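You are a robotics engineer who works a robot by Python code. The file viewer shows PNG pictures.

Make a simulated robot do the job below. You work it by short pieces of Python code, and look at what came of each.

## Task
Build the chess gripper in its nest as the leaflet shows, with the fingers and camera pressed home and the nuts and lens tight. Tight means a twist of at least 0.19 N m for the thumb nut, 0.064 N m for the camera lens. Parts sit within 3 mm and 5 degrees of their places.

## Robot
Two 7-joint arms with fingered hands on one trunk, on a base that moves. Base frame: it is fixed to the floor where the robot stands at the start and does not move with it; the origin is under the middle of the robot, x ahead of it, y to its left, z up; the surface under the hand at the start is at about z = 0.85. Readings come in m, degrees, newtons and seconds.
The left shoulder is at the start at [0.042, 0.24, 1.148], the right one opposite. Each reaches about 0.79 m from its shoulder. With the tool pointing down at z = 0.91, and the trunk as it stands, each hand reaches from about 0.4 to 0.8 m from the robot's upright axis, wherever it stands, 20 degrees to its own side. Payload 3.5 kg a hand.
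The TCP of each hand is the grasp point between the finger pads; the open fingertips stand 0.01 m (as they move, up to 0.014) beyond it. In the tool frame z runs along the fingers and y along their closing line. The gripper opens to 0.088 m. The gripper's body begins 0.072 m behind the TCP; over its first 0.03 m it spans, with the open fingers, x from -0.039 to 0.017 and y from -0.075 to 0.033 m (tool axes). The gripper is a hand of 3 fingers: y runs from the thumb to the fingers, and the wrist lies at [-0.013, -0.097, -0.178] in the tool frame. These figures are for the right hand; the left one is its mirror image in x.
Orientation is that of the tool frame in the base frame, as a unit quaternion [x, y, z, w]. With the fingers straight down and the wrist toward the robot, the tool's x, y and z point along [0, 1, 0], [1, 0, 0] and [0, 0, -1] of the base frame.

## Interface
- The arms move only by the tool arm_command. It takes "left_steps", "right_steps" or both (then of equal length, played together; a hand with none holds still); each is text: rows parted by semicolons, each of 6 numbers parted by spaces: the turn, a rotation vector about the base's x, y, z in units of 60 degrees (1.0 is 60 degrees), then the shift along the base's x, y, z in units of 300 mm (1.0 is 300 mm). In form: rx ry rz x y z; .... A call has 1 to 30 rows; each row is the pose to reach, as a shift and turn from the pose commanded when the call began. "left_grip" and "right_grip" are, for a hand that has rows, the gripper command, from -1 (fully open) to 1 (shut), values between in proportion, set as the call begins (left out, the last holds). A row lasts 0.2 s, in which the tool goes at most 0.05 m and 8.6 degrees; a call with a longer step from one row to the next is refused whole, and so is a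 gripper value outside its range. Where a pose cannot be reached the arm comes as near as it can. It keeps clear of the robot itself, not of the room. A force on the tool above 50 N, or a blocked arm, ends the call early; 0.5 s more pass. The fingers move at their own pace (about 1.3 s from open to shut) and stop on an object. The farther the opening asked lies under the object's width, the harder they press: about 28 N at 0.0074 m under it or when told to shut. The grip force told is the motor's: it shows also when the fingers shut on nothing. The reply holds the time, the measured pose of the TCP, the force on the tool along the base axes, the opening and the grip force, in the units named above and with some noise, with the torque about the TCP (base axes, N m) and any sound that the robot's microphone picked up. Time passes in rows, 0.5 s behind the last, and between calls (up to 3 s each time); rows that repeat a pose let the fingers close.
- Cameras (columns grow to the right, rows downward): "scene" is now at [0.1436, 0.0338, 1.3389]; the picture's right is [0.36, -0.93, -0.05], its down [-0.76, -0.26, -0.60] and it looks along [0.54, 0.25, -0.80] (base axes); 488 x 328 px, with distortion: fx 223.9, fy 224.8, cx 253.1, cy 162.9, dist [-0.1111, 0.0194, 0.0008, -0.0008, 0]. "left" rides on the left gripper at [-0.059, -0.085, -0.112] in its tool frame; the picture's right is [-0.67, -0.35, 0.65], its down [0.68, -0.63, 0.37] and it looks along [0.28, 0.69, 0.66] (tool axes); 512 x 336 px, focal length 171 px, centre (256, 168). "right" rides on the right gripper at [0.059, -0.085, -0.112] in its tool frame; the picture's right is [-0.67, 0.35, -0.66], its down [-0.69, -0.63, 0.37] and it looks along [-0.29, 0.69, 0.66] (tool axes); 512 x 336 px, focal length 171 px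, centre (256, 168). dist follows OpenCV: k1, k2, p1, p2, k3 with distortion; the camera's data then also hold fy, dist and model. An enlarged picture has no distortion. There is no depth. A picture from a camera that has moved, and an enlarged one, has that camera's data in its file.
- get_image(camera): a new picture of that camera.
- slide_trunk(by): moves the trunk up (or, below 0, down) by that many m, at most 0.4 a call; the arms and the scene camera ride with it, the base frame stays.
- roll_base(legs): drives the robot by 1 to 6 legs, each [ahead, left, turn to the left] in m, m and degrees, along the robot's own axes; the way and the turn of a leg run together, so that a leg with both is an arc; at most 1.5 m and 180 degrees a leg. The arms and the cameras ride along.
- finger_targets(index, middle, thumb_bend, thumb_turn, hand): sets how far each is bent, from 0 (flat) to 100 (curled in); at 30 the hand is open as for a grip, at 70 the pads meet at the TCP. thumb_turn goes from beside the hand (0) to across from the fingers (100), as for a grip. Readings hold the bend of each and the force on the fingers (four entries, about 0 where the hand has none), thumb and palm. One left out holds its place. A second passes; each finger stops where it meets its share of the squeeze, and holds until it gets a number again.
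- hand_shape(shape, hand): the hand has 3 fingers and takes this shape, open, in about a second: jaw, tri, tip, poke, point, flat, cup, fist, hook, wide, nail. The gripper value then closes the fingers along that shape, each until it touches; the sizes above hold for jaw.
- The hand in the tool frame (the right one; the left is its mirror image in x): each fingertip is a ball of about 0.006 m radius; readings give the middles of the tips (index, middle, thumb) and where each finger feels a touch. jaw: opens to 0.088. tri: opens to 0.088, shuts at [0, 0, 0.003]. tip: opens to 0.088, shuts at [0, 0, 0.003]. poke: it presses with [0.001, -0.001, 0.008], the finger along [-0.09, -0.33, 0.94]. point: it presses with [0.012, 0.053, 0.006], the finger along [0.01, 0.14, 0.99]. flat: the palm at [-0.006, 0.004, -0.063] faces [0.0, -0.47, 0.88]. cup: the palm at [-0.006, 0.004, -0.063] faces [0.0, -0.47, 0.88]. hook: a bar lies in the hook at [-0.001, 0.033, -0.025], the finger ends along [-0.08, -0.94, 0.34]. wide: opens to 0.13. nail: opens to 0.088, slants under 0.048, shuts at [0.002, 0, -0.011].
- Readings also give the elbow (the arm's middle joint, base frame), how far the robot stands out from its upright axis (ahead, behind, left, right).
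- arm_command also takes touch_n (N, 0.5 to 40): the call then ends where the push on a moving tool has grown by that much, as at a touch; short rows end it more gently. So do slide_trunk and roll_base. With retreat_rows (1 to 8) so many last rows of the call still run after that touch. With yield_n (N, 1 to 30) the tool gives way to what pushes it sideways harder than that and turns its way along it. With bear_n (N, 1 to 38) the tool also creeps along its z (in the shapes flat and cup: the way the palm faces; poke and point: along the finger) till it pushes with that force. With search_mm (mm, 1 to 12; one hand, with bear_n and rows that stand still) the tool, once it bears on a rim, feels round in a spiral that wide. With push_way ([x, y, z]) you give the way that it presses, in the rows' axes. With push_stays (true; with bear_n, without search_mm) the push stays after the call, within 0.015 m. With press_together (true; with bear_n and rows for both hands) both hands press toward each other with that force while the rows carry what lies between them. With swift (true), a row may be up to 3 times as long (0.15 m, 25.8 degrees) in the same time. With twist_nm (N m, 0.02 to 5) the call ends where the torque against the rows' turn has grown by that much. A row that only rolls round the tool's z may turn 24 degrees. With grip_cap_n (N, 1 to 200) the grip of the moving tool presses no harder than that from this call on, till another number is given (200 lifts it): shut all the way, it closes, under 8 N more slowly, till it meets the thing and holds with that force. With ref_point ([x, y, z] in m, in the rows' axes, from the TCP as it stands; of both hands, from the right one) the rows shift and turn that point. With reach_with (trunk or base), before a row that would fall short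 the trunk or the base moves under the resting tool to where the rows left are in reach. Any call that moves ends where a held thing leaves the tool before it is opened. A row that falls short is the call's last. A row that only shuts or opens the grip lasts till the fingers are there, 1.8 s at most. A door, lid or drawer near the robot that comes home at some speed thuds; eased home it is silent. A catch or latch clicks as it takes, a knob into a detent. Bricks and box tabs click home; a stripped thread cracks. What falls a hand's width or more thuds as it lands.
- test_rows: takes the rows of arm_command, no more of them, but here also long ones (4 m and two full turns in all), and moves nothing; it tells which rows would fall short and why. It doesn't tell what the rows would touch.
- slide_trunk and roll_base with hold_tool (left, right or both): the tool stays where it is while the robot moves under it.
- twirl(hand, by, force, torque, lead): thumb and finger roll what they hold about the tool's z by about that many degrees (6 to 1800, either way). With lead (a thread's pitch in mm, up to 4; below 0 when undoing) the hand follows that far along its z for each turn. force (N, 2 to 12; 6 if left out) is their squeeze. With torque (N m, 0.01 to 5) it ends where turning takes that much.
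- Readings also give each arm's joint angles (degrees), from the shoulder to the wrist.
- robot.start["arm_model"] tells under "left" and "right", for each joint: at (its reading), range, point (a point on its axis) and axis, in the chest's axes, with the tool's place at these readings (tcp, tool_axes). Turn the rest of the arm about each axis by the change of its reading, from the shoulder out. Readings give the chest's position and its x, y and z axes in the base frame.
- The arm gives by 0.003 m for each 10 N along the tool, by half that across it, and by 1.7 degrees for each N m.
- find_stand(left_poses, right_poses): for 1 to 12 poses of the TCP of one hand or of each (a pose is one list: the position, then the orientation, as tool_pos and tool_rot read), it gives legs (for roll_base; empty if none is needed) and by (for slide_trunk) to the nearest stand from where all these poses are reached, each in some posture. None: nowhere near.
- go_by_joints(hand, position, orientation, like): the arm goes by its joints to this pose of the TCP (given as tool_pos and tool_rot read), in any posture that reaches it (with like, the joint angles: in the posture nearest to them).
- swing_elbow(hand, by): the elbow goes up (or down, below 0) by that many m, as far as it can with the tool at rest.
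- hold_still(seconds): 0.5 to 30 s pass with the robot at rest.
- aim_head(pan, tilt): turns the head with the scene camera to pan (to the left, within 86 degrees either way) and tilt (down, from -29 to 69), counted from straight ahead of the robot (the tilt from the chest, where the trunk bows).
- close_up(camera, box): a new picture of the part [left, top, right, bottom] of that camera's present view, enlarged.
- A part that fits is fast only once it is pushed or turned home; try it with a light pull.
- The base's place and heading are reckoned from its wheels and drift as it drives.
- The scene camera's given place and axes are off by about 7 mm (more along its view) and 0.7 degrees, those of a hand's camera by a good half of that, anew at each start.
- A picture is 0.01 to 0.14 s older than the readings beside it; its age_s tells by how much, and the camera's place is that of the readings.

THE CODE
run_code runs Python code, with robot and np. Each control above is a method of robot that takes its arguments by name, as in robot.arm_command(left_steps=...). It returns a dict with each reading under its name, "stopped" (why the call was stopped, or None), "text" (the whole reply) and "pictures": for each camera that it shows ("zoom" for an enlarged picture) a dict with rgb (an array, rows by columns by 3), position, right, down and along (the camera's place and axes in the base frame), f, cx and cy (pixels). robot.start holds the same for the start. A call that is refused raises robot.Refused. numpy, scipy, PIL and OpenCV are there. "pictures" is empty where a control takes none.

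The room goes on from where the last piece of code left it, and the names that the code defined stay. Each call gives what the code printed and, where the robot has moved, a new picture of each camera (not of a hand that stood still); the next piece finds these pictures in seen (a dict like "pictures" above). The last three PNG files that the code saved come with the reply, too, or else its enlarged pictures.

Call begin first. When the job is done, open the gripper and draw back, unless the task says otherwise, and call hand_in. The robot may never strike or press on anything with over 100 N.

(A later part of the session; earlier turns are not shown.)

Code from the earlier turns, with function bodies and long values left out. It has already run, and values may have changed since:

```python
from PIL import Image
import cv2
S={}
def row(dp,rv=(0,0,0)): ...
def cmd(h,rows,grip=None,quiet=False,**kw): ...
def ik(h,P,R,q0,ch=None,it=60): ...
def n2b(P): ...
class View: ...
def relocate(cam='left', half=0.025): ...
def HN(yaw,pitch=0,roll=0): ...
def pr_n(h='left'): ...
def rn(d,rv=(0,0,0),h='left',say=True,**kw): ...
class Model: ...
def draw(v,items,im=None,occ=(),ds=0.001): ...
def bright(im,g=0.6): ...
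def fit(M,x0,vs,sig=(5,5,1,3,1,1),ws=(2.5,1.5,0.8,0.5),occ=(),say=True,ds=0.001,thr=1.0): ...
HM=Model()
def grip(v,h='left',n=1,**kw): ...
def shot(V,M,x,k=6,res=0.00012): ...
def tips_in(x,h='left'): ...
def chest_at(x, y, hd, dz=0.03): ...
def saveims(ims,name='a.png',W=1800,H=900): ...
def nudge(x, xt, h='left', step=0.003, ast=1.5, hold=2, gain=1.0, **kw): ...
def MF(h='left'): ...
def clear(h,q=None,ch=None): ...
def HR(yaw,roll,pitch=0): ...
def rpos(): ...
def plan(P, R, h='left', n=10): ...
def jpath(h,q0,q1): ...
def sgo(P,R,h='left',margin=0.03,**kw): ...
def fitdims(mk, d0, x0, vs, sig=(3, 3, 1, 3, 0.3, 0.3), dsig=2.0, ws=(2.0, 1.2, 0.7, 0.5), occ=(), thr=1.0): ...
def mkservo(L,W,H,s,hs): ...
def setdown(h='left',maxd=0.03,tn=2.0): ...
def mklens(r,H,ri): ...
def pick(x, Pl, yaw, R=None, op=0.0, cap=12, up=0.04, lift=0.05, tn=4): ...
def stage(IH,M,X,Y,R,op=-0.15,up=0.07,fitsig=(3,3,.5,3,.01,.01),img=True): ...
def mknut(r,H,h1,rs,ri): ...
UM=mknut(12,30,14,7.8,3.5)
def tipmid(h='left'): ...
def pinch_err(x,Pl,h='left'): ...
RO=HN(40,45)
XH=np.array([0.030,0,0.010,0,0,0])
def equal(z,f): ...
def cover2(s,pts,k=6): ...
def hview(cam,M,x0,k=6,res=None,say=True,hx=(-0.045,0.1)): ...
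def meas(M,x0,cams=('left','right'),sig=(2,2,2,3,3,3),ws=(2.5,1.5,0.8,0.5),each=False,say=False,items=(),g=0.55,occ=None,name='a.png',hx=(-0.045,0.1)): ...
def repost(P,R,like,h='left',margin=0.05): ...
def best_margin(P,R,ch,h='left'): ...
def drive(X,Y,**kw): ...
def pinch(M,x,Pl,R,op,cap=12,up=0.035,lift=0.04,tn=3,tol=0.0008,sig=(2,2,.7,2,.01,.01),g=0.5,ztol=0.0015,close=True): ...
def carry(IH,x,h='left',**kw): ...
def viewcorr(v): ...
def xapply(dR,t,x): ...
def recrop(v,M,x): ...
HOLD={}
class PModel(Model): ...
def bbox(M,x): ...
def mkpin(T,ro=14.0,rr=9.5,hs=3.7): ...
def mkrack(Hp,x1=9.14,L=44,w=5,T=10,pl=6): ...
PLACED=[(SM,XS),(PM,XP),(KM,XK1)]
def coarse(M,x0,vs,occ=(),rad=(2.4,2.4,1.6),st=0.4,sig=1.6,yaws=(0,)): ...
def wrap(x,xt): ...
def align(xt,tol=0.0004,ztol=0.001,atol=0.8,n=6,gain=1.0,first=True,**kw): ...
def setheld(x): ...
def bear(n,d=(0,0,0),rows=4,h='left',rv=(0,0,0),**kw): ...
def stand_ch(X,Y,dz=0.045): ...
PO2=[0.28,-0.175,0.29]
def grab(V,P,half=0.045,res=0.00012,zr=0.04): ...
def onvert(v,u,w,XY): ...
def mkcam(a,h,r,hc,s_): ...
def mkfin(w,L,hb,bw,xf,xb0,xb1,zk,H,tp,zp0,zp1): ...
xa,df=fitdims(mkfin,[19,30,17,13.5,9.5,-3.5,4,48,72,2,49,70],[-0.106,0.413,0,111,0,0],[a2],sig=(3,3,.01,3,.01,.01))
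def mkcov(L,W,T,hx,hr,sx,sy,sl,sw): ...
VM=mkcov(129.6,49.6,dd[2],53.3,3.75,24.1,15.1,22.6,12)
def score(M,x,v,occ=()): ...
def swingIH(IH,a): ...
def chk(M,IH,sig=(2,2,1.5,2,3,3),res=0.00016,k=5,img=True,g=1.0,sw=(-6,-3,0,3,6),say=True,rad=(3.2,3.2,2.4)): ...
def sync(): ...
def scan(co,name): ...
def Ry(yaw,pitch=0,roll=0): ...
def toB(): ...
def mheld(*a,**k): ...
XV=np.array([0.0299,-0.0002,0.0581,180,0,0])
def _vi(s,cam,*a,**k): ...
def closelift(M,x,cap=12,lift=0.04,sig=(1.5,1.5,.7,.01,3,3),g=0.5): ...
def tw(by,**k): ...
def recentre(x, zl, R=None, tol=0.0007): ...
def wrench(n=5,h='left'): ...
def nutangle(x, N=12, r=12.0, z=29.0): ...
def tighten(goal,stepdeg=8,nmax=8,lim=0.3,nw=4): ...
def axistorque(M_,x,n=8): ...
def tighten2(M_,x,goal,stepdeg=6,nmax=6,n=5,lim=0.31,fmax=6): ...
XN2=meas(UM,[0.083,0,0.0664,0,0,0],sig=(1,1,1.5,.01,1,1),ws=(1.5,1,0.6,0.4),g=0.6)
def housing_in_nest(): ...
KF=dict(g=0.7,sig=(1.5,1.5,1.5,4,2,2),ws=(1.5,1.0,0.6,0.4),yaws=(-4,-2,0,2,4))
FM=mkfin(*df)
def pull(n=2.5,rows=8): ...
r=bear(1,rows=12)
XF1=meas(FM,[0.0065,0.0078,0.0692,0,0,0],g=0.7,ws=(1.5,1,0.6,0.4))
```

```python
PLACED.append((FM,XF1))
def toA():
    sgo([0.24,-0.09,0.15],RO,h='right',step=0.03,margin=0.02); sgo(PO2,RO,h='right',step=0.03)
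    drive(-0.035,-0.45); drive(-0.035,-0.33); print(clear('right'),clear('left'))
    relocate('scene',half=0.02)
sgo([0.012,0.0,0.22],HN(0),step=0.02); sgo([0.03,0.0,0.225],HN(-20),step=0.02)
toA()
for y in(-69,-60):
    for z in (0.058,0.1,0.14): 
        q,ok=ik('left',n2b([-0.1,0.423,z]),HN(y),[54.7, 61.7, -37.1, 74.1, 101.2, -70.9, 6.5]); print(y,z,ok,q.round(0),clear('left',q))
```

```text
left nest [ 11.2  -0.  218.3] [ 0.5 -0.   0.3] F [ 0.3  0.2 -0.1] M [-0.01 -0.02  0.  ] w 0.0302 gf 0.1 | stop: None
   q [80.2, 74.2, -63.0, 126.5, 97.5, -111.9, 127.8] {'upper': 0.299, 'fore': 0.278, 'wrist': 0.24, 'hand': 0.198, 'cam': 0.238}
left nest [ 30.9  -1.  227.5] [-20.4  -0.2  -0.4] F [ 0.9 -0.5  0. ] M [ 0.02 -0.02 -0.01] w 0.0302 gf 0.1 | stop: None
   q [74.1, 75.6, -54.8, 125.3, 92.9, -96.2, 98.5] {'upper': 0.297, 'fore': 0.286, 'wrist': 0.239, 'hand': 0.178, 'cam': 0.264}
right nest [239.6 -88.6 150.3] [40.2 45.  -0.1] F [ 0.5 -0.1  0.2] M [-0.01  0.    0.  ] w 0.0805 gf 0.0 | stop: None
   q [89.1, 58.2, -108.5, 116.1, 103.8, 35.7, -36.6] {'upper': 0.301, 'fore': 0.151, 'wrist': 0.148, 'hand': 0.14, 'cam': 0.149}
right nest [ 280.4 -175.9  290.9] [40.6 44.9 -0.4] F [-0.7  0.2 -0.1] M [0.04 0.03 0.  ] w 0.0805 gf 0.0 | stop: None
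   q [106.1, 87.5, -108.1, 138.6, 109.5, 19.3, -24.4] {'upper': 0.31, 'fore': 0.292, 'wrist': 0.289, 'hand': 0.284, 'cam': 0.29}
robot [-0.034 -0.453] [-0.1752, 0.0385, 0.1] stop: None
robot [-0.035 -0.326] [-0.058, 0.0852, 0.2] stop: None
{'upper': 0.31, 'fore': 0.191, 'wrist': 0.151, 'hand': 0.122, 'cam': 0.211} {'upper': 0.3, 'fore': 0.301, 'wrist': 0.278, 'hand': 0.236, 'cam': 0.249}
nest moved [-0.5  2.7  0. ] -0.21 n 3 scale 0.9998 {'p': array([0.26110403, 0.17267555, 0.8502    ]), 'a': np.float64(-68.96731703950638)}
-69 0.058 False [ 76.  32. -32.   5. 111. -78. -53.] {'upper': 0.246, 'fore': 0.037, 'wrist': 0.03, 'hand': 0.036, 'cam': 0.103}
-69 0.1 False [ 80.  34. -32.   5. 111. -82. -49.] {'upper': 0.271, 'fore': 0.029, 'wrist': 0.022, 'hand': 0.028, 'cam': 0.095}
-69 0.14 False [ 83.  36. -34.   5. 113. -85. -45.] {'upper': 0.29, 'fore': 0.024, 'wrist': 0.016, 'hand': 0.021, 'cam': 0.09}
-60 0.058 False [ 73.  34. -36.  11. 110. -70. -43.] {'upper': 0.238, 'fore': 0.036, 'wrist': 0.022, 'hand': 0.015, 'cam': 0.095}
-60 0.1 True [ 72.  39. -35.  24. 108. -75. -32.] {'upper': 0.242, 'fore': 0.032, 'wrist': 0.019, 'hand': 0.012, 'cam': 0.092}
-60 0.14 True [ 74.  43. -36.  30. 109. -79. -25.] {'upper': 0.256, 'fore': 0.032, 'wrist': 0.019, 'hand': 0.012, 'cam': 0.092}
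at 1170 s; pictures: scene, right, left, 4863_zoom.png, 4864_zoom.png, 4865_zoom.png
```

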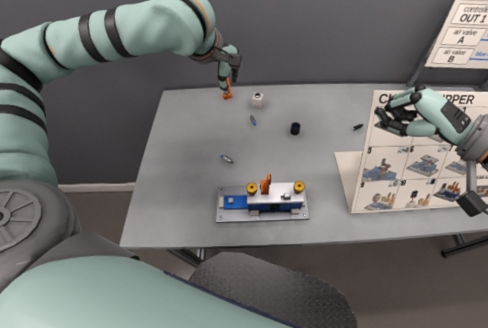

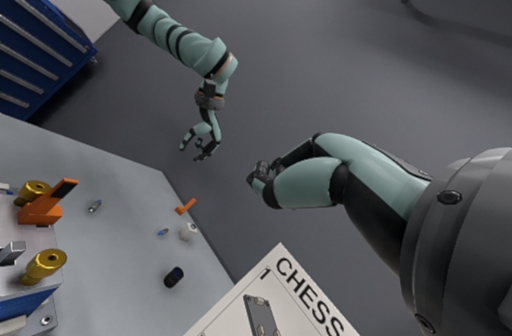

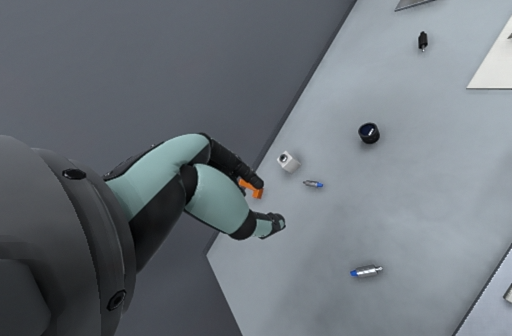

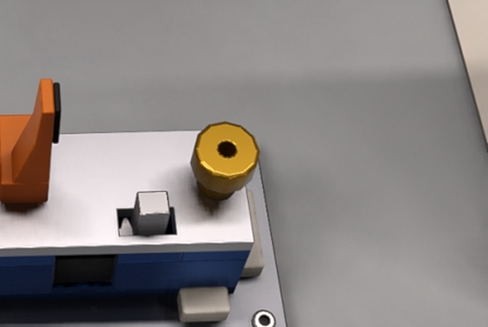

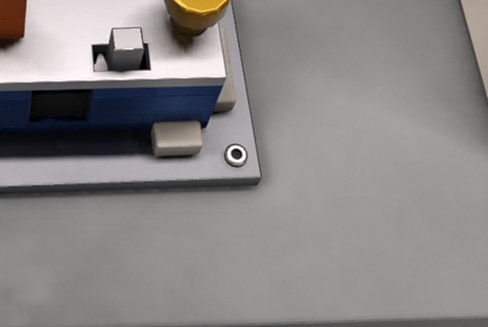

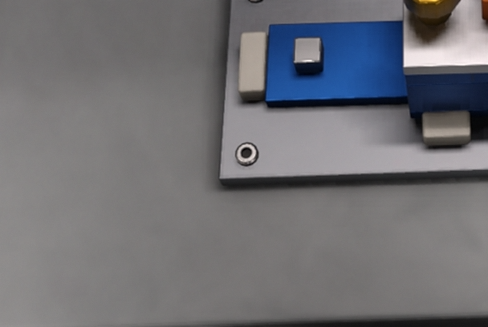

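```python
pB=n2b([0.06,-0.52,0]); chB=chest_at(pB[0],pB[1],0,0.048)
for roll in(10,15,20,25):
    q,ok=ik('left',n2b([-0.1,0.423,0.06]),HR(-69.3,roll),[54.7, 61.7, -37.1, 74.1, 101.2, -70.9, 6.5]); print(roll,ok,q.round(0),clear('left',q))
    q,ok=ik('left',n2b([0.047,0,0.13]),HR(0,roll),[66,67,-62,125,81,-109,129],chB); print('    B',ok,q.round(0),clear('left',q,chB))
print(xa,S['left_joint angles'])
```

```text
10 True [ 65.  39. -34.  32. 103. -68. -44.] {'upper': 0.211, 'fore': 0.046, 'wrist': 0.029, 'hand': 0.025, 'cam': 0.104}
    B True [  73.   57.  -69.  118.   90. -124.  134.] {'upper': 0.268, 'fore': 0.2, 'wrist': 0.168, 'hand': 0.14, 'cam': 0.165}
15 True [ 61.  42. -36.  43.  97. -63. -39.] {'upper': 0.199, 'fore': 0.06, 'wrist': 0.039, 'hand': 0.03, 'cam': 0.113}
    B True [  76.   54.  -72.  115.   94. -129.  136.] {'upper': 0.272, 'fore': 0.191, 'wrist': 0.16, 'hand': 0.135, 'cam': 0.157}
20 True [ 58.  45. -37.  51.  90. -58. -36.] {'upper': 0.191, 'fore': 0.075, 'wrist': 0.049, 'hand': 0.035, 'cam': 0.123}
    B True [  79.   52.  -75.  113.   98. -134.  138.] {'upper': 0.278, 'fore': 0.181, 'wrist': 0.152, 'hand': 0.13, 'cam': 0.15}
25 True [ 56.  46. -38.  57.  83. -54. -33.] {'upper': 0.185, 'fore': 0.088, 'wrist': 0.058, 'hand': 0.039, 'cam': 0.118}
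    B True [  81.   49.  -78.  110.  103. -139.  140.] {'upper': 0.284, 'fore': 0.171, 'wrist': 0.143, 'hand': 0.125, 'cam': 0.142}
[ -0.10580623   0.41336607   0.00000002 110.72161375  -0.00005855  -0.0000735 ] [73.7, 75.2, -55.2, 125.1, 92.2, -96.2, 98.7]
at 1170 s; pictures: none, as the robot has not moved
```

```python
RA=HR(-69.3,18)
sgo([-0.09,0.33,0.17],HR(-50,10),step=0.025,ast=5)
sgo([-0.10,0.405,0.125],RA,step=0.015,ast=4,hold=2,margin=0.025)
V=View('left',fix=False); v=shot(V,FM,xa,6,0.00012); xa=fit(FM,coarse(FM,xa,[v],(),(5,5,0),st=0.6,sig=6,yaws=(-2,0,2)),[v],sig=(3,3,.5,3,.01,.01))
saveims([draw(v,[(FM,xa,(0,0,255))],bright(v['rgb']))],'b.png',H=600)
PLF=np.array([0.0073,-0.0085,0.057])
x=pinch(FM,xa,PLF,HR(xa[3]-180,18),op=0.3,up=0.035,sig=(2,2,.7,2,.01,.01),close=False,tol=0.0005); print(x,tips_in(x),clear('left'))
```

```text
left nest [-91.9 330.1 170.7] [-49.9   0.1   9.7] F [ 2.1 -0.7  1.3] M [0.01 0.02 0.  ] w 0.0302 gf 0.0 | stop: None
   q [63.7, 66.8, -50.0, 90.6, 89.7, -69.3, 25.6] {'upper': 0.271, 'fore': 0.167, 'wrist': 0.14, 'hand': 0.114, 'cam': 0.212}
left nest [-98.  405.6 123.3] [-69.3  -0.3  18.3] F [ 0.4 -0.1 -0.6] M [ 0.01  0.03 -0.02] w 0.0302 gf 0.1 | stop: None
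   q [63.0, 54.6, -45.8, 63.1, 97.7, -62.0, -23.5] {'upper': 0.235, 'fore': 0.09, 'wrist': 0.066, 'hand': 0.053, 'cam': 0.14}
fit [-107.04  410.15   -0.11] [111.79  -0.    -0.  ] n [376] mad 0.112 sd [0.13 0.27 0.38 0.58 0.01 0.01]
left nest [-100.8  419.7   96.5] [-68.3   0.1  18. ] F [ 0.4 -0.5  0.4] M [0.   0.   0.01] w 0.0302 gf 0.0 | stop: None
   q [62.5, 50.7, -45.1, 55.5, 97.5, -59.2, -29.2] {'upper': 0.223, 'fore': 0.077, 'wrist': 0.052, 'hand': 0.039, 'cam': 0.127}
fit [-106.07  409.8    -0.02] [111.69  -0.    -0.  ] n [369] mad 0.093 sd [0.14 0.32 0.48 0.53 0.01 0.01]
err tool [ 0.8 -0.3 -1. ]
err tool [ 0.2  0.5 -0.7]
[ -0.10681236   0.4101524   -0.00025952 111.90197394  -0.0003197   -0.00062948] [[7.7, -30.0, 55.4], [1.2, -5.5, 99.1], [8.3, 14.3, 55.3]] {'upper': 0.204, 'fore': 0.076, 'wrist': 0.051, 'hand': 0.038, 'cam': 0.126}
at 1178 s; pictures: scene, left, b.png, a.png
```

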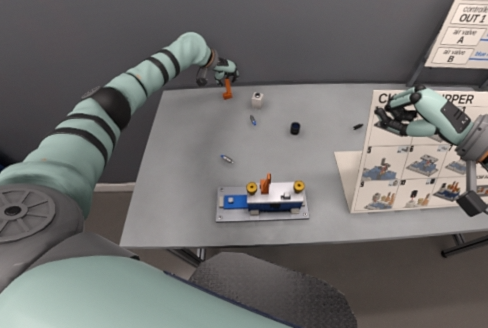

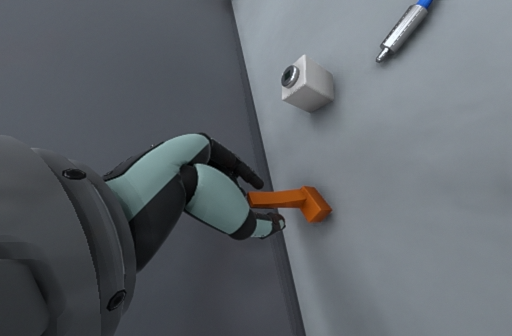

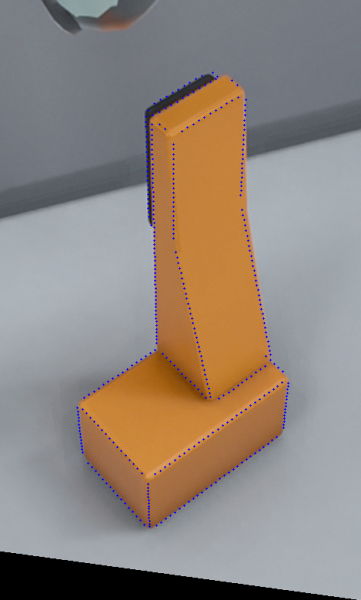

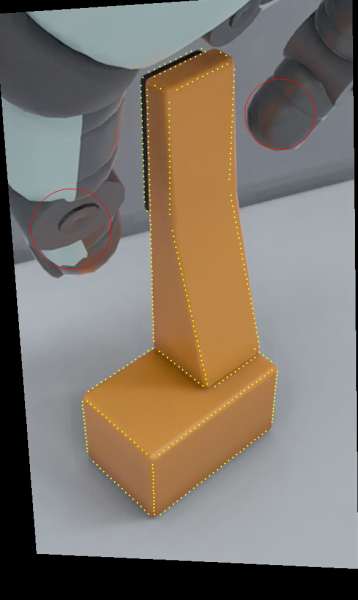

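```python
IH=closelift(FM,x,cap=18,lift=0.025,sig=(1.5,1.5,.7,5,3,3),g=0.6)
IH=chk(FM,IH,res=0.0001,k=6,g=0.6,rad=(1.6,1.6,1.6),sig=(1.5,1.5,1,5,3,3)); print(S['left_finger forces'],S['left_fingertips'])
```

```text
left nest [-101.7  420.5   58.7] [-68.4   0.4  18. ] F [ 0.4 -0.5 -0.3] M [ 0.01  0.01 -0.03] w 0.0062 gf 18.0 | stop: None
    ["left joints allow a turn about the tool's z of: [20.0, -130.0]"]
   bend [66.0, 97.0, 66.0, 100.0] ff [17.2, 0.0, 0.0, 0.0, 17.3, 0.0] tips [[-1.1, 8.5, 4.1], [6.8, -2.6, -44.3], [-0.1, -11.0, 2.3]]
[[-0.0004, 0.0061, 0.0026], None, [0.0, -0.0086, 0.003]]
fit [-108.92  410.21   -0.22] [109.29  -0.19   1.3 ] n [299] mad 0.129 sd [0.19 0.28 0.34 0.83 0.6  0.47]
left nest [-101.   421.6   84.1] [-68.4   0.1  18.1] F [-0.4 -0.4  0.6] M [0. 0. 0.] w 0.0062 gf 17.8 | stop: None
    ["left joints allow a turn about the tool's z of: [20.0, -140.0]"]
[[0.0005, 0.006, 0.0024], None, [-0.0008, -0.0078, 0.0033]] [ 0.  -0.   0.3]
fit [-109.24  410.28   24.38] [109.1   -1.03   2.67] n [319] mad 0.147 sd [0.2  0.32 0.46 0.74 0.69 0.44]
in hand [-23.  -11.5  54.2]
  x [-109.3  410.2   24.4] [109.1  -1.1   2.7] score 0.58 in hand [-23.  -11.6  54.2] turned [ 0.1 -0.1 -0. ]
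[17.4, 0.0, 0.1, 0.0, 17.4, 0.1] [[-0.0011, 0.0085, 0.0041], [0.0071, -0.0022, -0.0487], [-0.0001, -0.011, 0.0023]]
at 1181 s; pictures: scene, left, b.png, a.png
```

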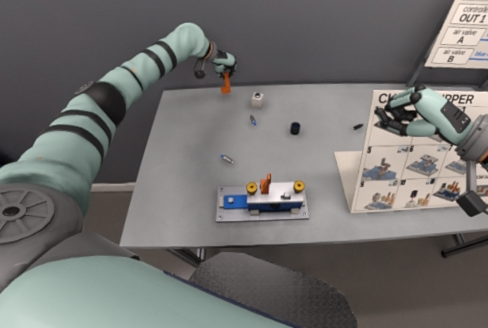

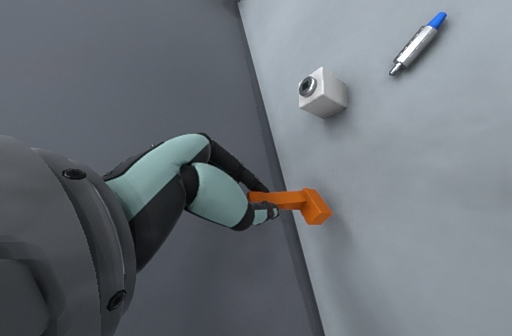

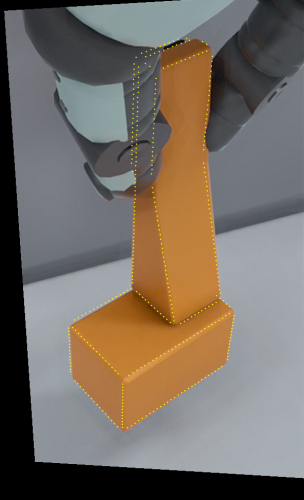

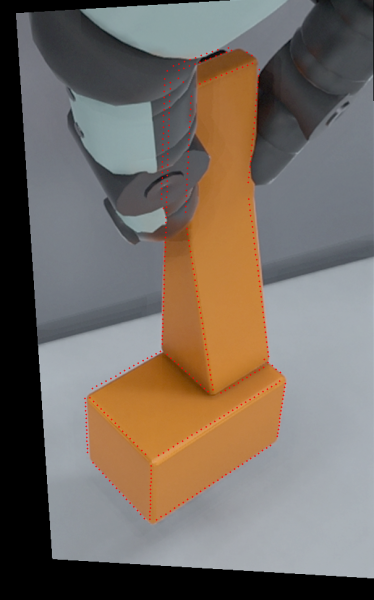

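```python
sgo([-0.10,0.38,0.13],HR(-62,18),step=0.012,ast=3,margin=0.025)
sgo([-0.08,0.30,0.19],HR(-40,18),step=0.015,ast=4)
sgo([-0.05,0.20,0.235],HR(-10,18),step=0.015,ast=4,hold=1)
toB(); pr_n(); print(S['left_finger forces'])
relocate(half=0.012); IH=chk(FM,IH,res=0.0001,k=6,g=0.6,rad=(1.6,1.6,1.6),sig=(1.5,1.5,1,5,3,3))
```

```text
left nest [-103.8  382.5  130.2] [-61.6  -0.2  18.2] F [-0.2  0.2 -0.4] M [0.   0.   0.01] w 0.0064 gf 17.7 | stop: None
   q [61.4, 60.3, -48.8, 75.9, 88.9, -60.7, -3.7] {'upper': 0.244, 'fore': 0.123, 'wrist': 0.095, 'hand': 0.073, 'cam': 0.169}
left nest [-78.8 299.1 189.8] [-40.3   0.3  18. ] F [-0.   0.5  0.2] M [-0.02 -0.    0.01] w 0.0065 gf 17.6 | stop: None
   q [67.1, 66.7, -53.0, 103.6, 78.2, -84.2, 53.0] {'upper': 0.282, 'fore': 0.224, 'wrist': 0.188, 'hand': 0.147, 'cam': 0.258}
left nest [-48.4 199.7 236.2] [-10.2  -0.1  18.2] F [-0.3 -0.4 -0.5] M [0.02 0.02 0.01] w 0.0067 gf 18.2 | stop: None
   q [88.9, 61.4, -69.1, 116.7, 104.6, -127.3, 120.2] {'upper': 0.305, 'fore': 0.226, 'wrist': 0.221, 'hand': 0.227, 'cam': 0.179}
robot [-0.036 -0.438] [-0.1611, 0.0494, -0.0] stop: None
robot [ 0.062 -0.525] [-0.2063, -0.074, -0.3] stop: None
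right nest [238.9 -86.7 149.5] [40.7 44.9 -0.1] F [-0.6  0.4 -0.3] M [ 0.01 -0.01 -0.05] w 0.0805 gf 0.1 | stop: None
   q [88.1, 57.2, -108.1, 115.0, 103.0, 35.4, -36.2] {'upper': 0.305, 'fore': 0.151, 'wrist': 0.148, 'hand': 0.139, 'cam': 0.149}
nest moved [ 1.4 -2.9  0. ] 0.04 n 3 scale 0.9981 {'p': array([0.2588622 , 0.17036701, 0.8502    ]), 'a': np.float64(-68.93229453581381)}
right nest [224.6 -60.6  88.7] [40.6 44.9  0. ] F [ 0.9 -0.8 -0.6] M [ 0.01 -0.   -0.04] w 0.0805 gf 0.0 | stop: None
   q [80.9, 47.8, -107.5, 102.6, 94.9, 37.5, -32.2] {'upper': 0.27, 'fore': 0.091, 'wrist': 0.087, 'hand': 0.085, 'cam': 0.088}
left nest [ 44.9  14.1 235.8] [-9.9 -0.1 17.9] F [ 0.3 -0.6  0.2] M [-0.01  0.01 -0.01] w 0.0067 gf 17.9 | stop: None
[18.2, 0.0, 0.0, 0.1, 18.3, 0.0]
nest moved [ 0.9 -1.1  0. ] -0.1 n 4 scale 0.9968 {'p': array([0.25810804, 0.16916293, 0.8502    ]), 'a': np.float64(-69.03634022049764)}
  x [ 49.1   2.5 177.1] [171.6  -3.2   1.4] score 0.60 in hand [-23.9 -11.6  53.8] turned [ 1.1  1.  -3.6]
at 1194 s; pictures: scene, right, left, a.png
```

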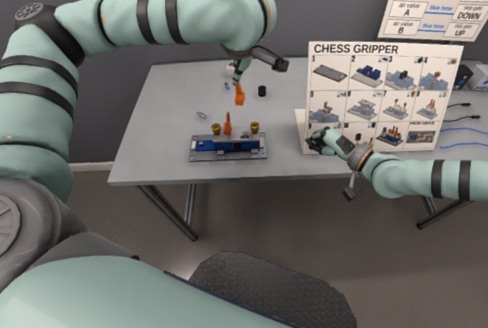

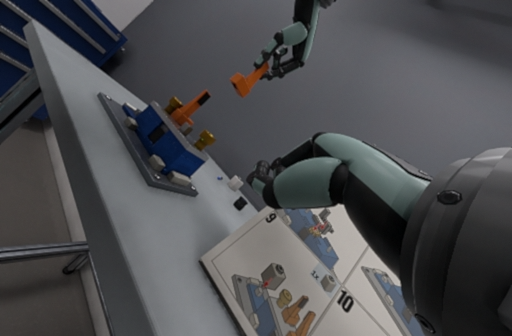

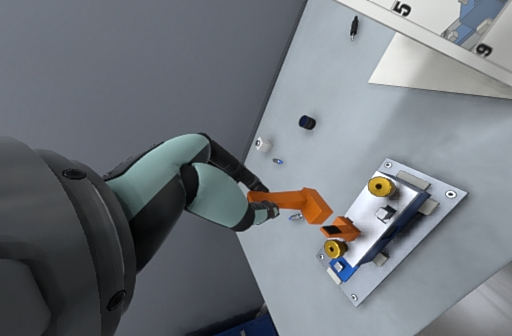

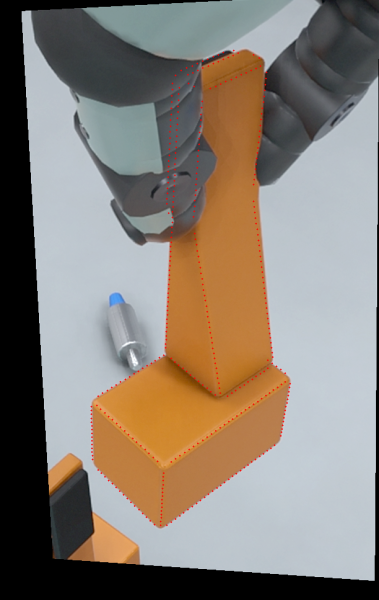

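```python
HOLD.update(M=FM,IH=IH)
TF2=np.array([0.0546,-0.0076,0.0858,180,0,0])
carry(IH,TF2+[0.002,0,0.075,0,0,0],step=0.012,ast=3); carry(IH,TF2+[0.001,0,0.025,0,0,0],step=0.008,hold=2,touch_n=2)
x=wrap(mheld(say=True,**KF),TF2)
POM=Model().box((-5.8,5.8),(-4.8,4.8),(0,16.7))
xp2=meas(POM,[0.055,-0.015,0.0663,0,0,0],occ=[(VM,XV),(UM,XN2),(FM,x)],g=0.8,name='b.png',sig=(1.5,1.5,.5,1,.5,.5),ws=(1.5,1,.6,.4))
```

```text
left nest [ 48.6   2.9 219.3] [-1.4  3.3 17.3] F [-0.  -0.1 -0.1] M [-0.   -0.01  0.01] w 0.0067 gf 17.9 | stop: None
   q [93.4, 58.4, -77.7, 118.3, 107.8, -132.1, 139.0] {'upper': 0.309, 'fore': 0.233, 'wrist': 0.195, 'hand': 0.152, 'cam': 0.201}
left nest [ 49.6  -1.8 171.4] [-1.4  3.3 17.4] F [-0.3 -0.6  0.2] M [0.01 0.01 0.01] w 0.0067 gf 17.9 | stop: None
   q [88.0, 56.1, -80.2, 118.8, 100.1, -129.5, 140.6] {'upper': 0.307, 'fore': 0.214, 'wrist': 0.178, 'hand': 0.141, 'cam': 0.181}
  left n 3 housing at [-0.18  0.04 -0.09] [-0.05  0.02 -0.04]
  right n 0 housing at [-1.53  1.93 -0.49] [-0.08  0.04 -0.05]
fit [ 57.31 -11.89 113.42] [-180.34   -0.05    0.62] n [310, 312] mad 0.092 sd [0.14 0.16 0.08 0.6  0.29 0.29]
fit [ 55.15 -15.15  66.1 ] [ 0.15 -0.03  0.02] n [68, 69] mad 0.096 sd [0.25 0.23 0.22 0.91 0.48 0.48]
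at 1198 s; pictures: scene, left, a.png, b.png
```

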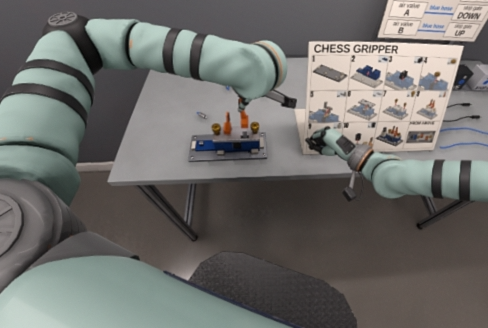

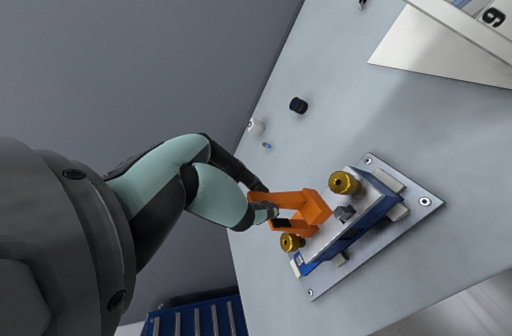

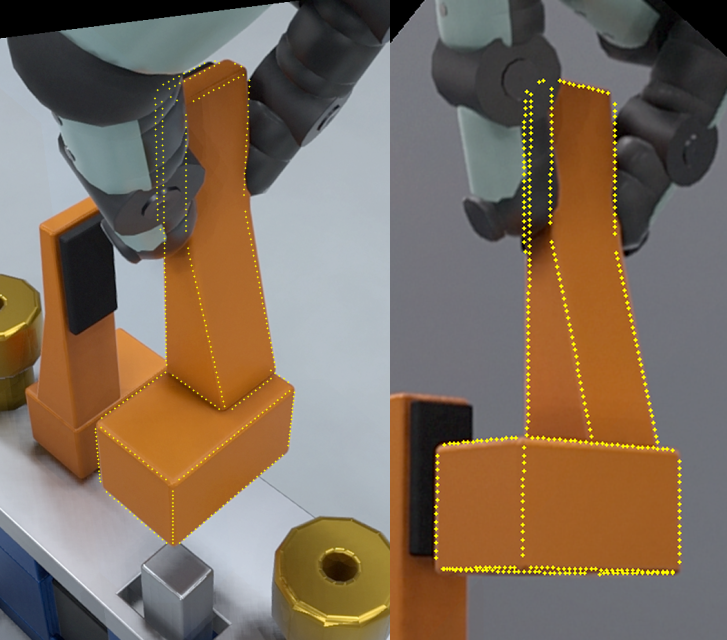

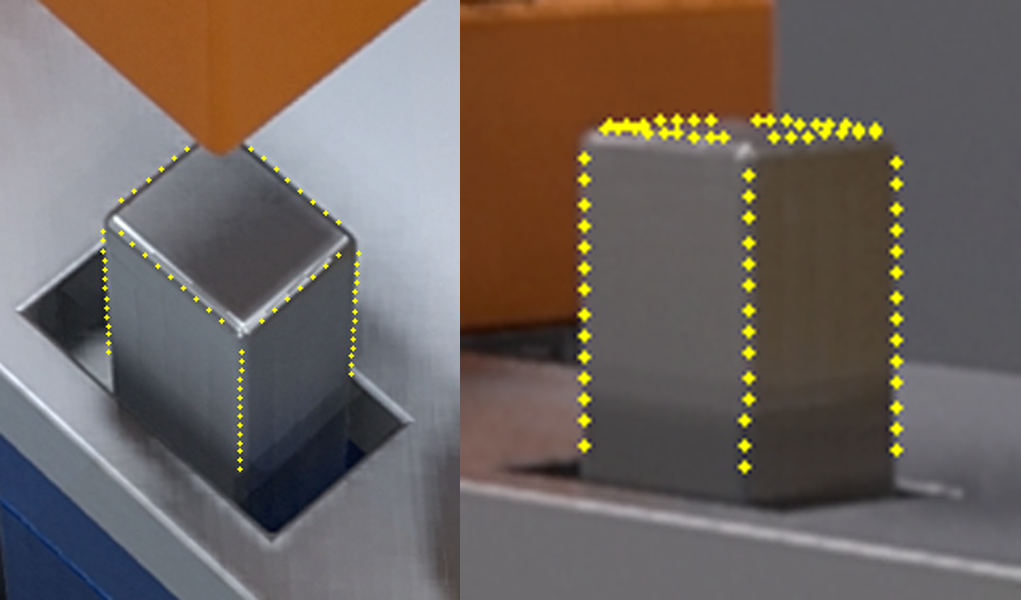

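```python
TF2[:2]=[0.0551,-0.0078]
nudge(x,TF2+[0,0,0.004,0,0,0],step=0.005,touch_n=2); x=wrap(mheld(**KF),TF2)
x=align(TF2,tol=0.0004,ztol=0.0008,atol=1.5,n=6,**KF)
r=bear(1.5,rows=8); pr_n(); print(MF())
x=wrap(mheld(**KF),TF2)
```

```text
left nest [ 46.1   3.5 146.5] [-1.2  3.  16.9] F [ 0.4 -0.3  0. ] M [ 0.    0.01 -0.01] w 0.0067 gf 18.4 | stop: None
    ["left joints allow a turn about the tool's z of: [160.0, -60.0]"]
fit [53.88 -7.41 90.07] [179.37  -0.12   0.34] n [310, 255] mad 0.079 sd [0.15 0.16 0.11 0.52 0.34 0.32]
fit [55.36 -8.08 85.4 ] [179.34  -0.13   0.18] n [317, 296] mad 0.064 sd [0.14 0.16 0.08 0.5  0.3  0.29]
F [-0.2  0.2 -0.3]
left nest [ 48.4   2.1 139.9] [-1.2  3.  16.9] F [-0.7  0.4 -0.7] M [-0.01 -0.01  0.01] w 0.0067 gf 18.4 | stop: None
[ 0.  -0.3  0. ]
fit [55.59 -8.29 82.44] [179.09  -0.65   0.79] n [318, 298] mad 0.075 sd [0.15 0.17 0.08 0.5  0.34 0.31]
at 1203 s; pictures: scene, left, a.png
```

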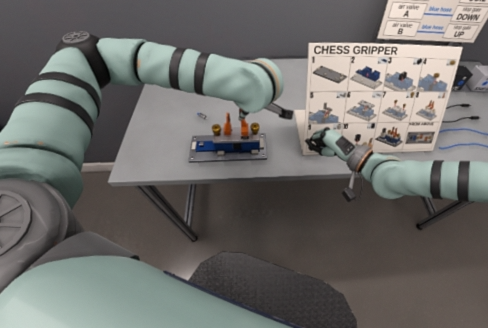

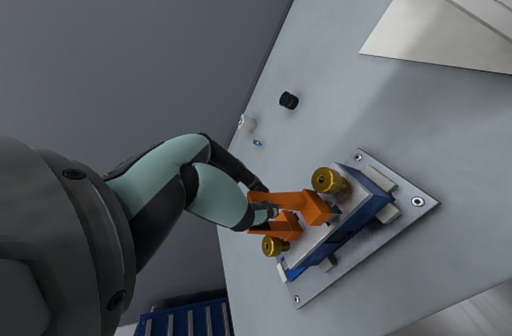

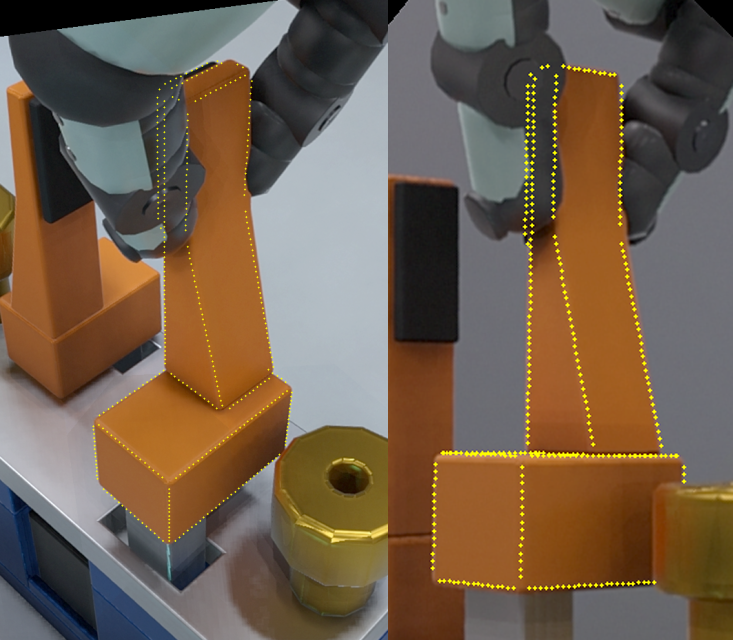

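```python
for n_,rows_ in((2,10),(2.5,14)):
    r=bear(n_,rows=rows_,d=(-0.0001,0.0001,0)); pr_n(); print(MF(),r.get('sound'))
    x=wrap(mheld(**KF),TF2)
    if MF()[2]>1.2: break
```

```text
left nest [ 47.9   2.7 133.3] [-1.2  3.  16.9] F [-0.9  0.1 -0.1] M [ 0.02 -0.02  0.01] w 0.0068 gf 18.2 | stop: None
[-0.1 -0.2 -0.1] None
fit [55.44 -8.48 74.81] [178.75  -0.3    1.03] n [321, 285] mad 0.091 sd [0.17 0.18 0.11 0.53 0.38 0.35]
left nest [ 47.4   2.8 126.7] [-1.3  3.  16.9] F [-0.3 -0.8  3.6] M [ 0.02  0.   -0.03] w 0.0065 gf 17.9 | stop: None
[-0.2  0.2  2.3] None
fit [55.39 -8.38 68.91] [179.03  -0.41   0.62] n [294, 285] mad 0.089 sd [0.17 0.18 0.11 0.53 0.39 0.38]
at 1208 s; pictures: scene, left, a.png
```

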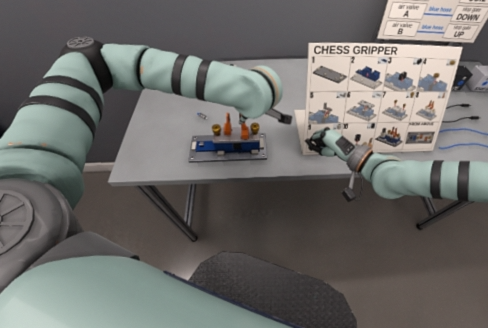

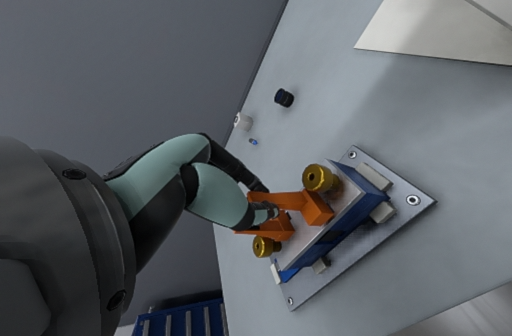

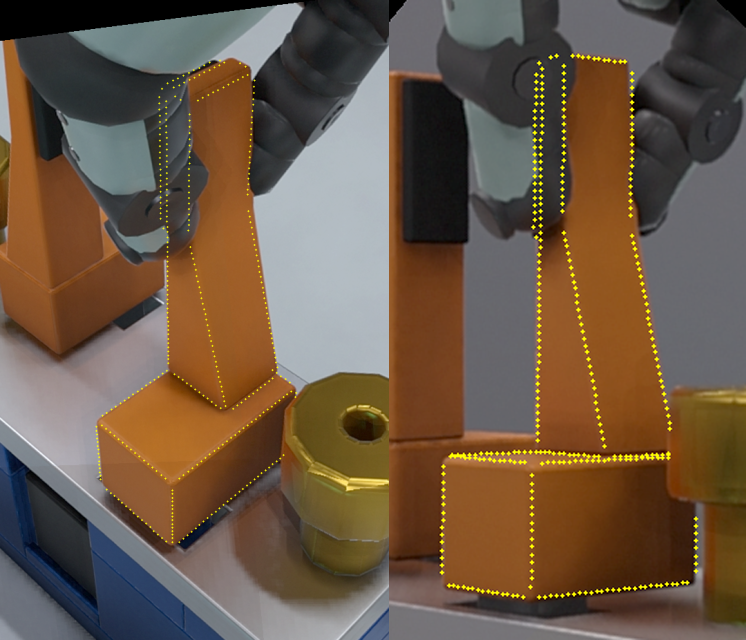

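```python
grip(1,n=2,grip_cap_n=24)
pull(2.5,8); x=wrap(mheld(**KF),TF2)
r=bear(2.5,rows=12); print(MF()); x=wrap(mheld(**KF),TF2)
if x[2]<0.0695:
    grip(1,n=2,grip_cap_n=200)
    for n_ in(8,15):
        r=bear(n_,rows=8); print(n_,MF(),r.get('sound'),r['stopped']); x=wrap(mheld(**KF),TF2); print('   in hand',(HOLD['IH'][0]*1e3).round(1))
```

```text
left nest [ 47.3   2.9 126.7] [-1.3  3.  16.9] F [0.2 0.8 3.1] M [-0.01 -0.02  0.  ] w 0.0068 gf 23.7 | stop: None
    ["left joints allow a turn about the tool's z of: [160.0, -20.0]"]
   bend [67.0, 100.0, 65.0, 100.0] ff [23.4, 0.0, 0.0, 0.1, 23.1, 0.0] tips [[-1.0, 9.1, 3.7], [7.1, -2.2, -48.7], [0.2, -11.4, 2.6]]
pull [-0.5 -0.6 -2.6] None None
fit [55.89 -8.38 69.6 ] [179.71  -0.37   0.21] n [304, 288] mad 0.091 sd [0.18 0.18 0.11 0.55 0.4  0.38]
[-0.3  0.2  2.3]
fit [56.02 -8.39 68.99] [179.4   -0.65   0.54] n [299, 277] mad 0.09 sd [0.17 0.18 0.11 0.54 0.4  0.38]
left nest [ 48.    2.4 127.1] [-1.3  3.  16.9] F [0.5 0.5 2.8] M [-0.03  0.01 -0.01] w 0.0058 gf 27.8 | stop: None
    ["left joints allow a turn about the tool's z of: [160.0, -20.0]"]
   bend [67.0, 100.0, 65.0, 100.0] ff [26.9, 0.0, 0.1, 0.0, 26.6, 0.0] tips [[-0.8, 7.4, 2.8], [7.1, -2.2, -48.7], [1.0, -11.7, 1.8]]
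8 [-0.6  0.7  7. ] None None
fit [56.13 -8.44 68.94] [179.47  -0.81   0.85] n [297, 281] mad 0.095 sd [0.18 0.18 0.11 0.54 0.4  0.38]
   in hand [-22.6 -13.2  52.8]
15 [-1.1  1.8 13.5] None None
fit [56.03 -8.26 68.87] [178.68  -1.39   0.65] n [303, 274] mad 0.091 sd [0.18 0.18 0.1  0.56 0.38 0.35]
   in hand [-22.1 -13.6  52.2]
at 1218 s; pictures: scene, a.png
```

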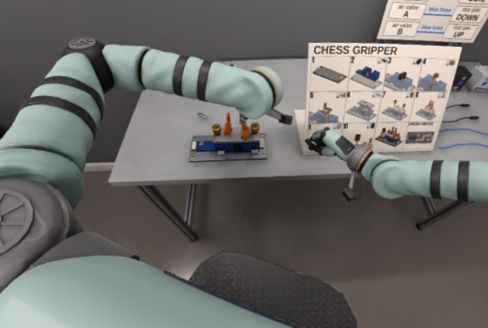

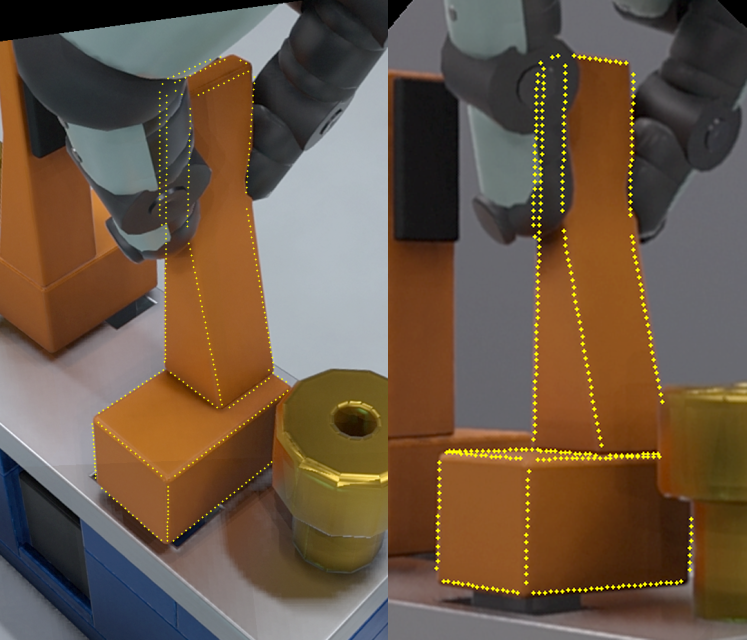

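```python
r=bear(18,rows=8); print(MF(),r.get('sound')); x=wrap(mheld(**KF),TF2)
r=bear(1,rows=10); pull(3,12); x=wrap(mheld(**KF),TF2)
r=bear(6,rows=8); r=bear(1,rows=8); print(MF())
grip(0.3,n=3); rn([0,0,0.05],step=0.005,touch_n=3)
XF2=meas(FM,[0.0555,-0.0083,0.069,180,0,0],g=0.7,ws=(1.5,1,0.6,0.4))
XF1=meas(FM,XF1,g=0.7,ws=(1.5,1,0.6,0.4),occ=[(HM,XH)]+PLACED[:-1]+[(FM,XF2)],name='b.png')
```

```text
[-1.2  2.3 16.9] None
fit [56.11 -8.07 68.98] [178.15  -2.12   0.54] n [303, 276] mad 0.094 sd [0.18 0.18 0.1  0.56 0.37 0.36]
pull [-0.  -0.3 -2.8] None None
fit [55.42 -8.6  69.71] [178.22  -1.54  -0.1 ] n [310, 291] mad 0.102 sd [0.18 0.18 0.11 0.55 0.4  0.37]
[0.3 0.6 2. ]
left nest [ 48.7   3.1 126.3] [-1.3  3.1 17. ] F [ 0.5 -0.5 -0.8] M [ 0.02 -0.01  0.  ] w 0.0312 gf 0.1 | stop: None
    ["left joints allow a turn about the tool's z of: [160.0, -20.0]"]
   bend [55.0, 93.0, 56.0, 100.0] ff [0.1, 0.0, 0.0, 0.0, 0.0, 0.0] tips [[0.6, 22.1, 2.4], [8.0, -3.1, -41.0], [-0.7, -22.7, 2.6]]
left nest [ 47.3   2.8 175.7] [-1.4  3.1 17. ] F [0.4 0.6 0.3] M [ 0.02  0.   -0.01] w 0.0312 gf 0.0 | stop: None
    ["left joints allow a turn about the tool's z of: [150.0, -60.0]"]
fit [55.38 -8.68 69.21] [177.84   0.11  -0.12] n [341, 334] mad 0.091 sd [0.16 0.17 0.1  0.54 0.27 0.24]
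fit [ 6.08  7.91 69.2 ] [-0.96  0.19  0.23] n [306, 319] mad 0.092 sd [0.18 0.16 0.1  0.55 0.23 0.29]
at 1232 s; pictures: scene, left, a.png, b.png
```

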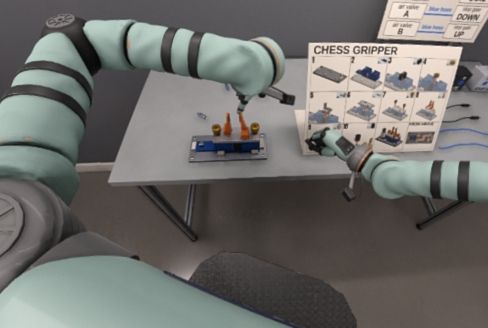

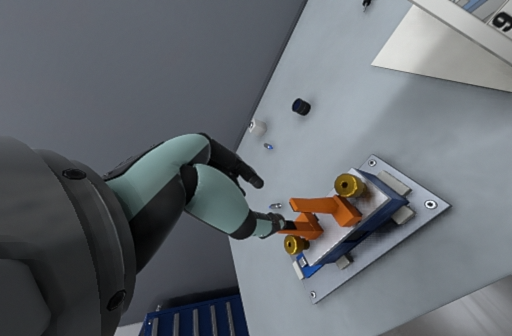

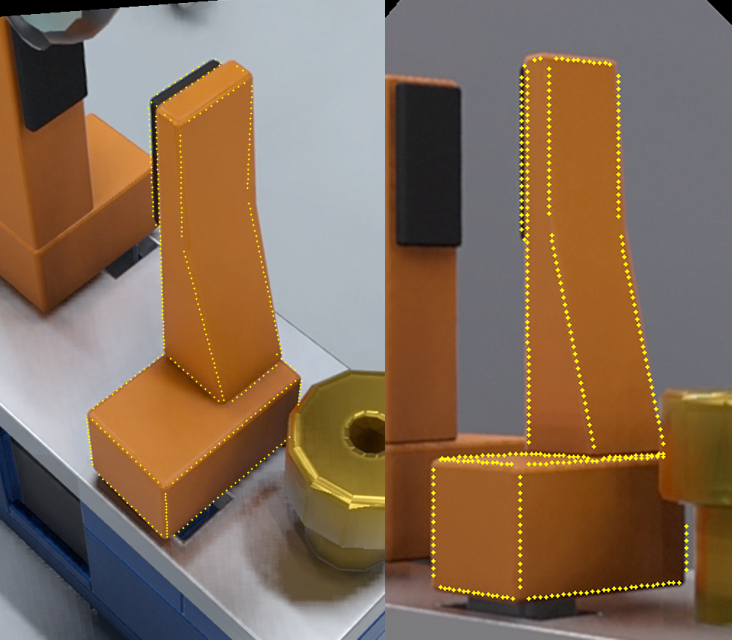

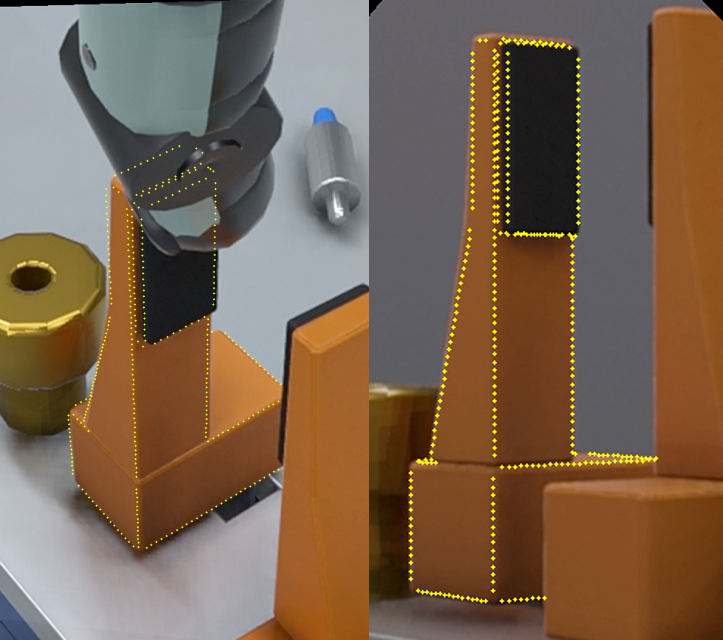

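```python
PLACED[-1]=(FM,XF1); PLACED.append((FM,XF2))
L=np.array(Image.open('leaf.png').convert('RGB')); print(L.shape)
sc=L.shape[1]/1870
def crop(b,k): 
    b=[int(a*sc) for a in b]; c_=L[b[1]:b[3],b[0]:b[2]]; return cv2.resize(c_,None,fx=k,fy=k,interpolation=cv2.INTER_CUBIC)
Image.fromarray(crop((640,1090,950,1360),5)).save('a.png'); Image.fromarray(crop((140,1100,495,1360),5)).save('b.png'); Image.fromarray(crop((960,990,1400,1310),4)).save('top.png')
```

```text
(1385, 1870, 3)
at 1232 s; pictures: a.png, b.png, top.png
```

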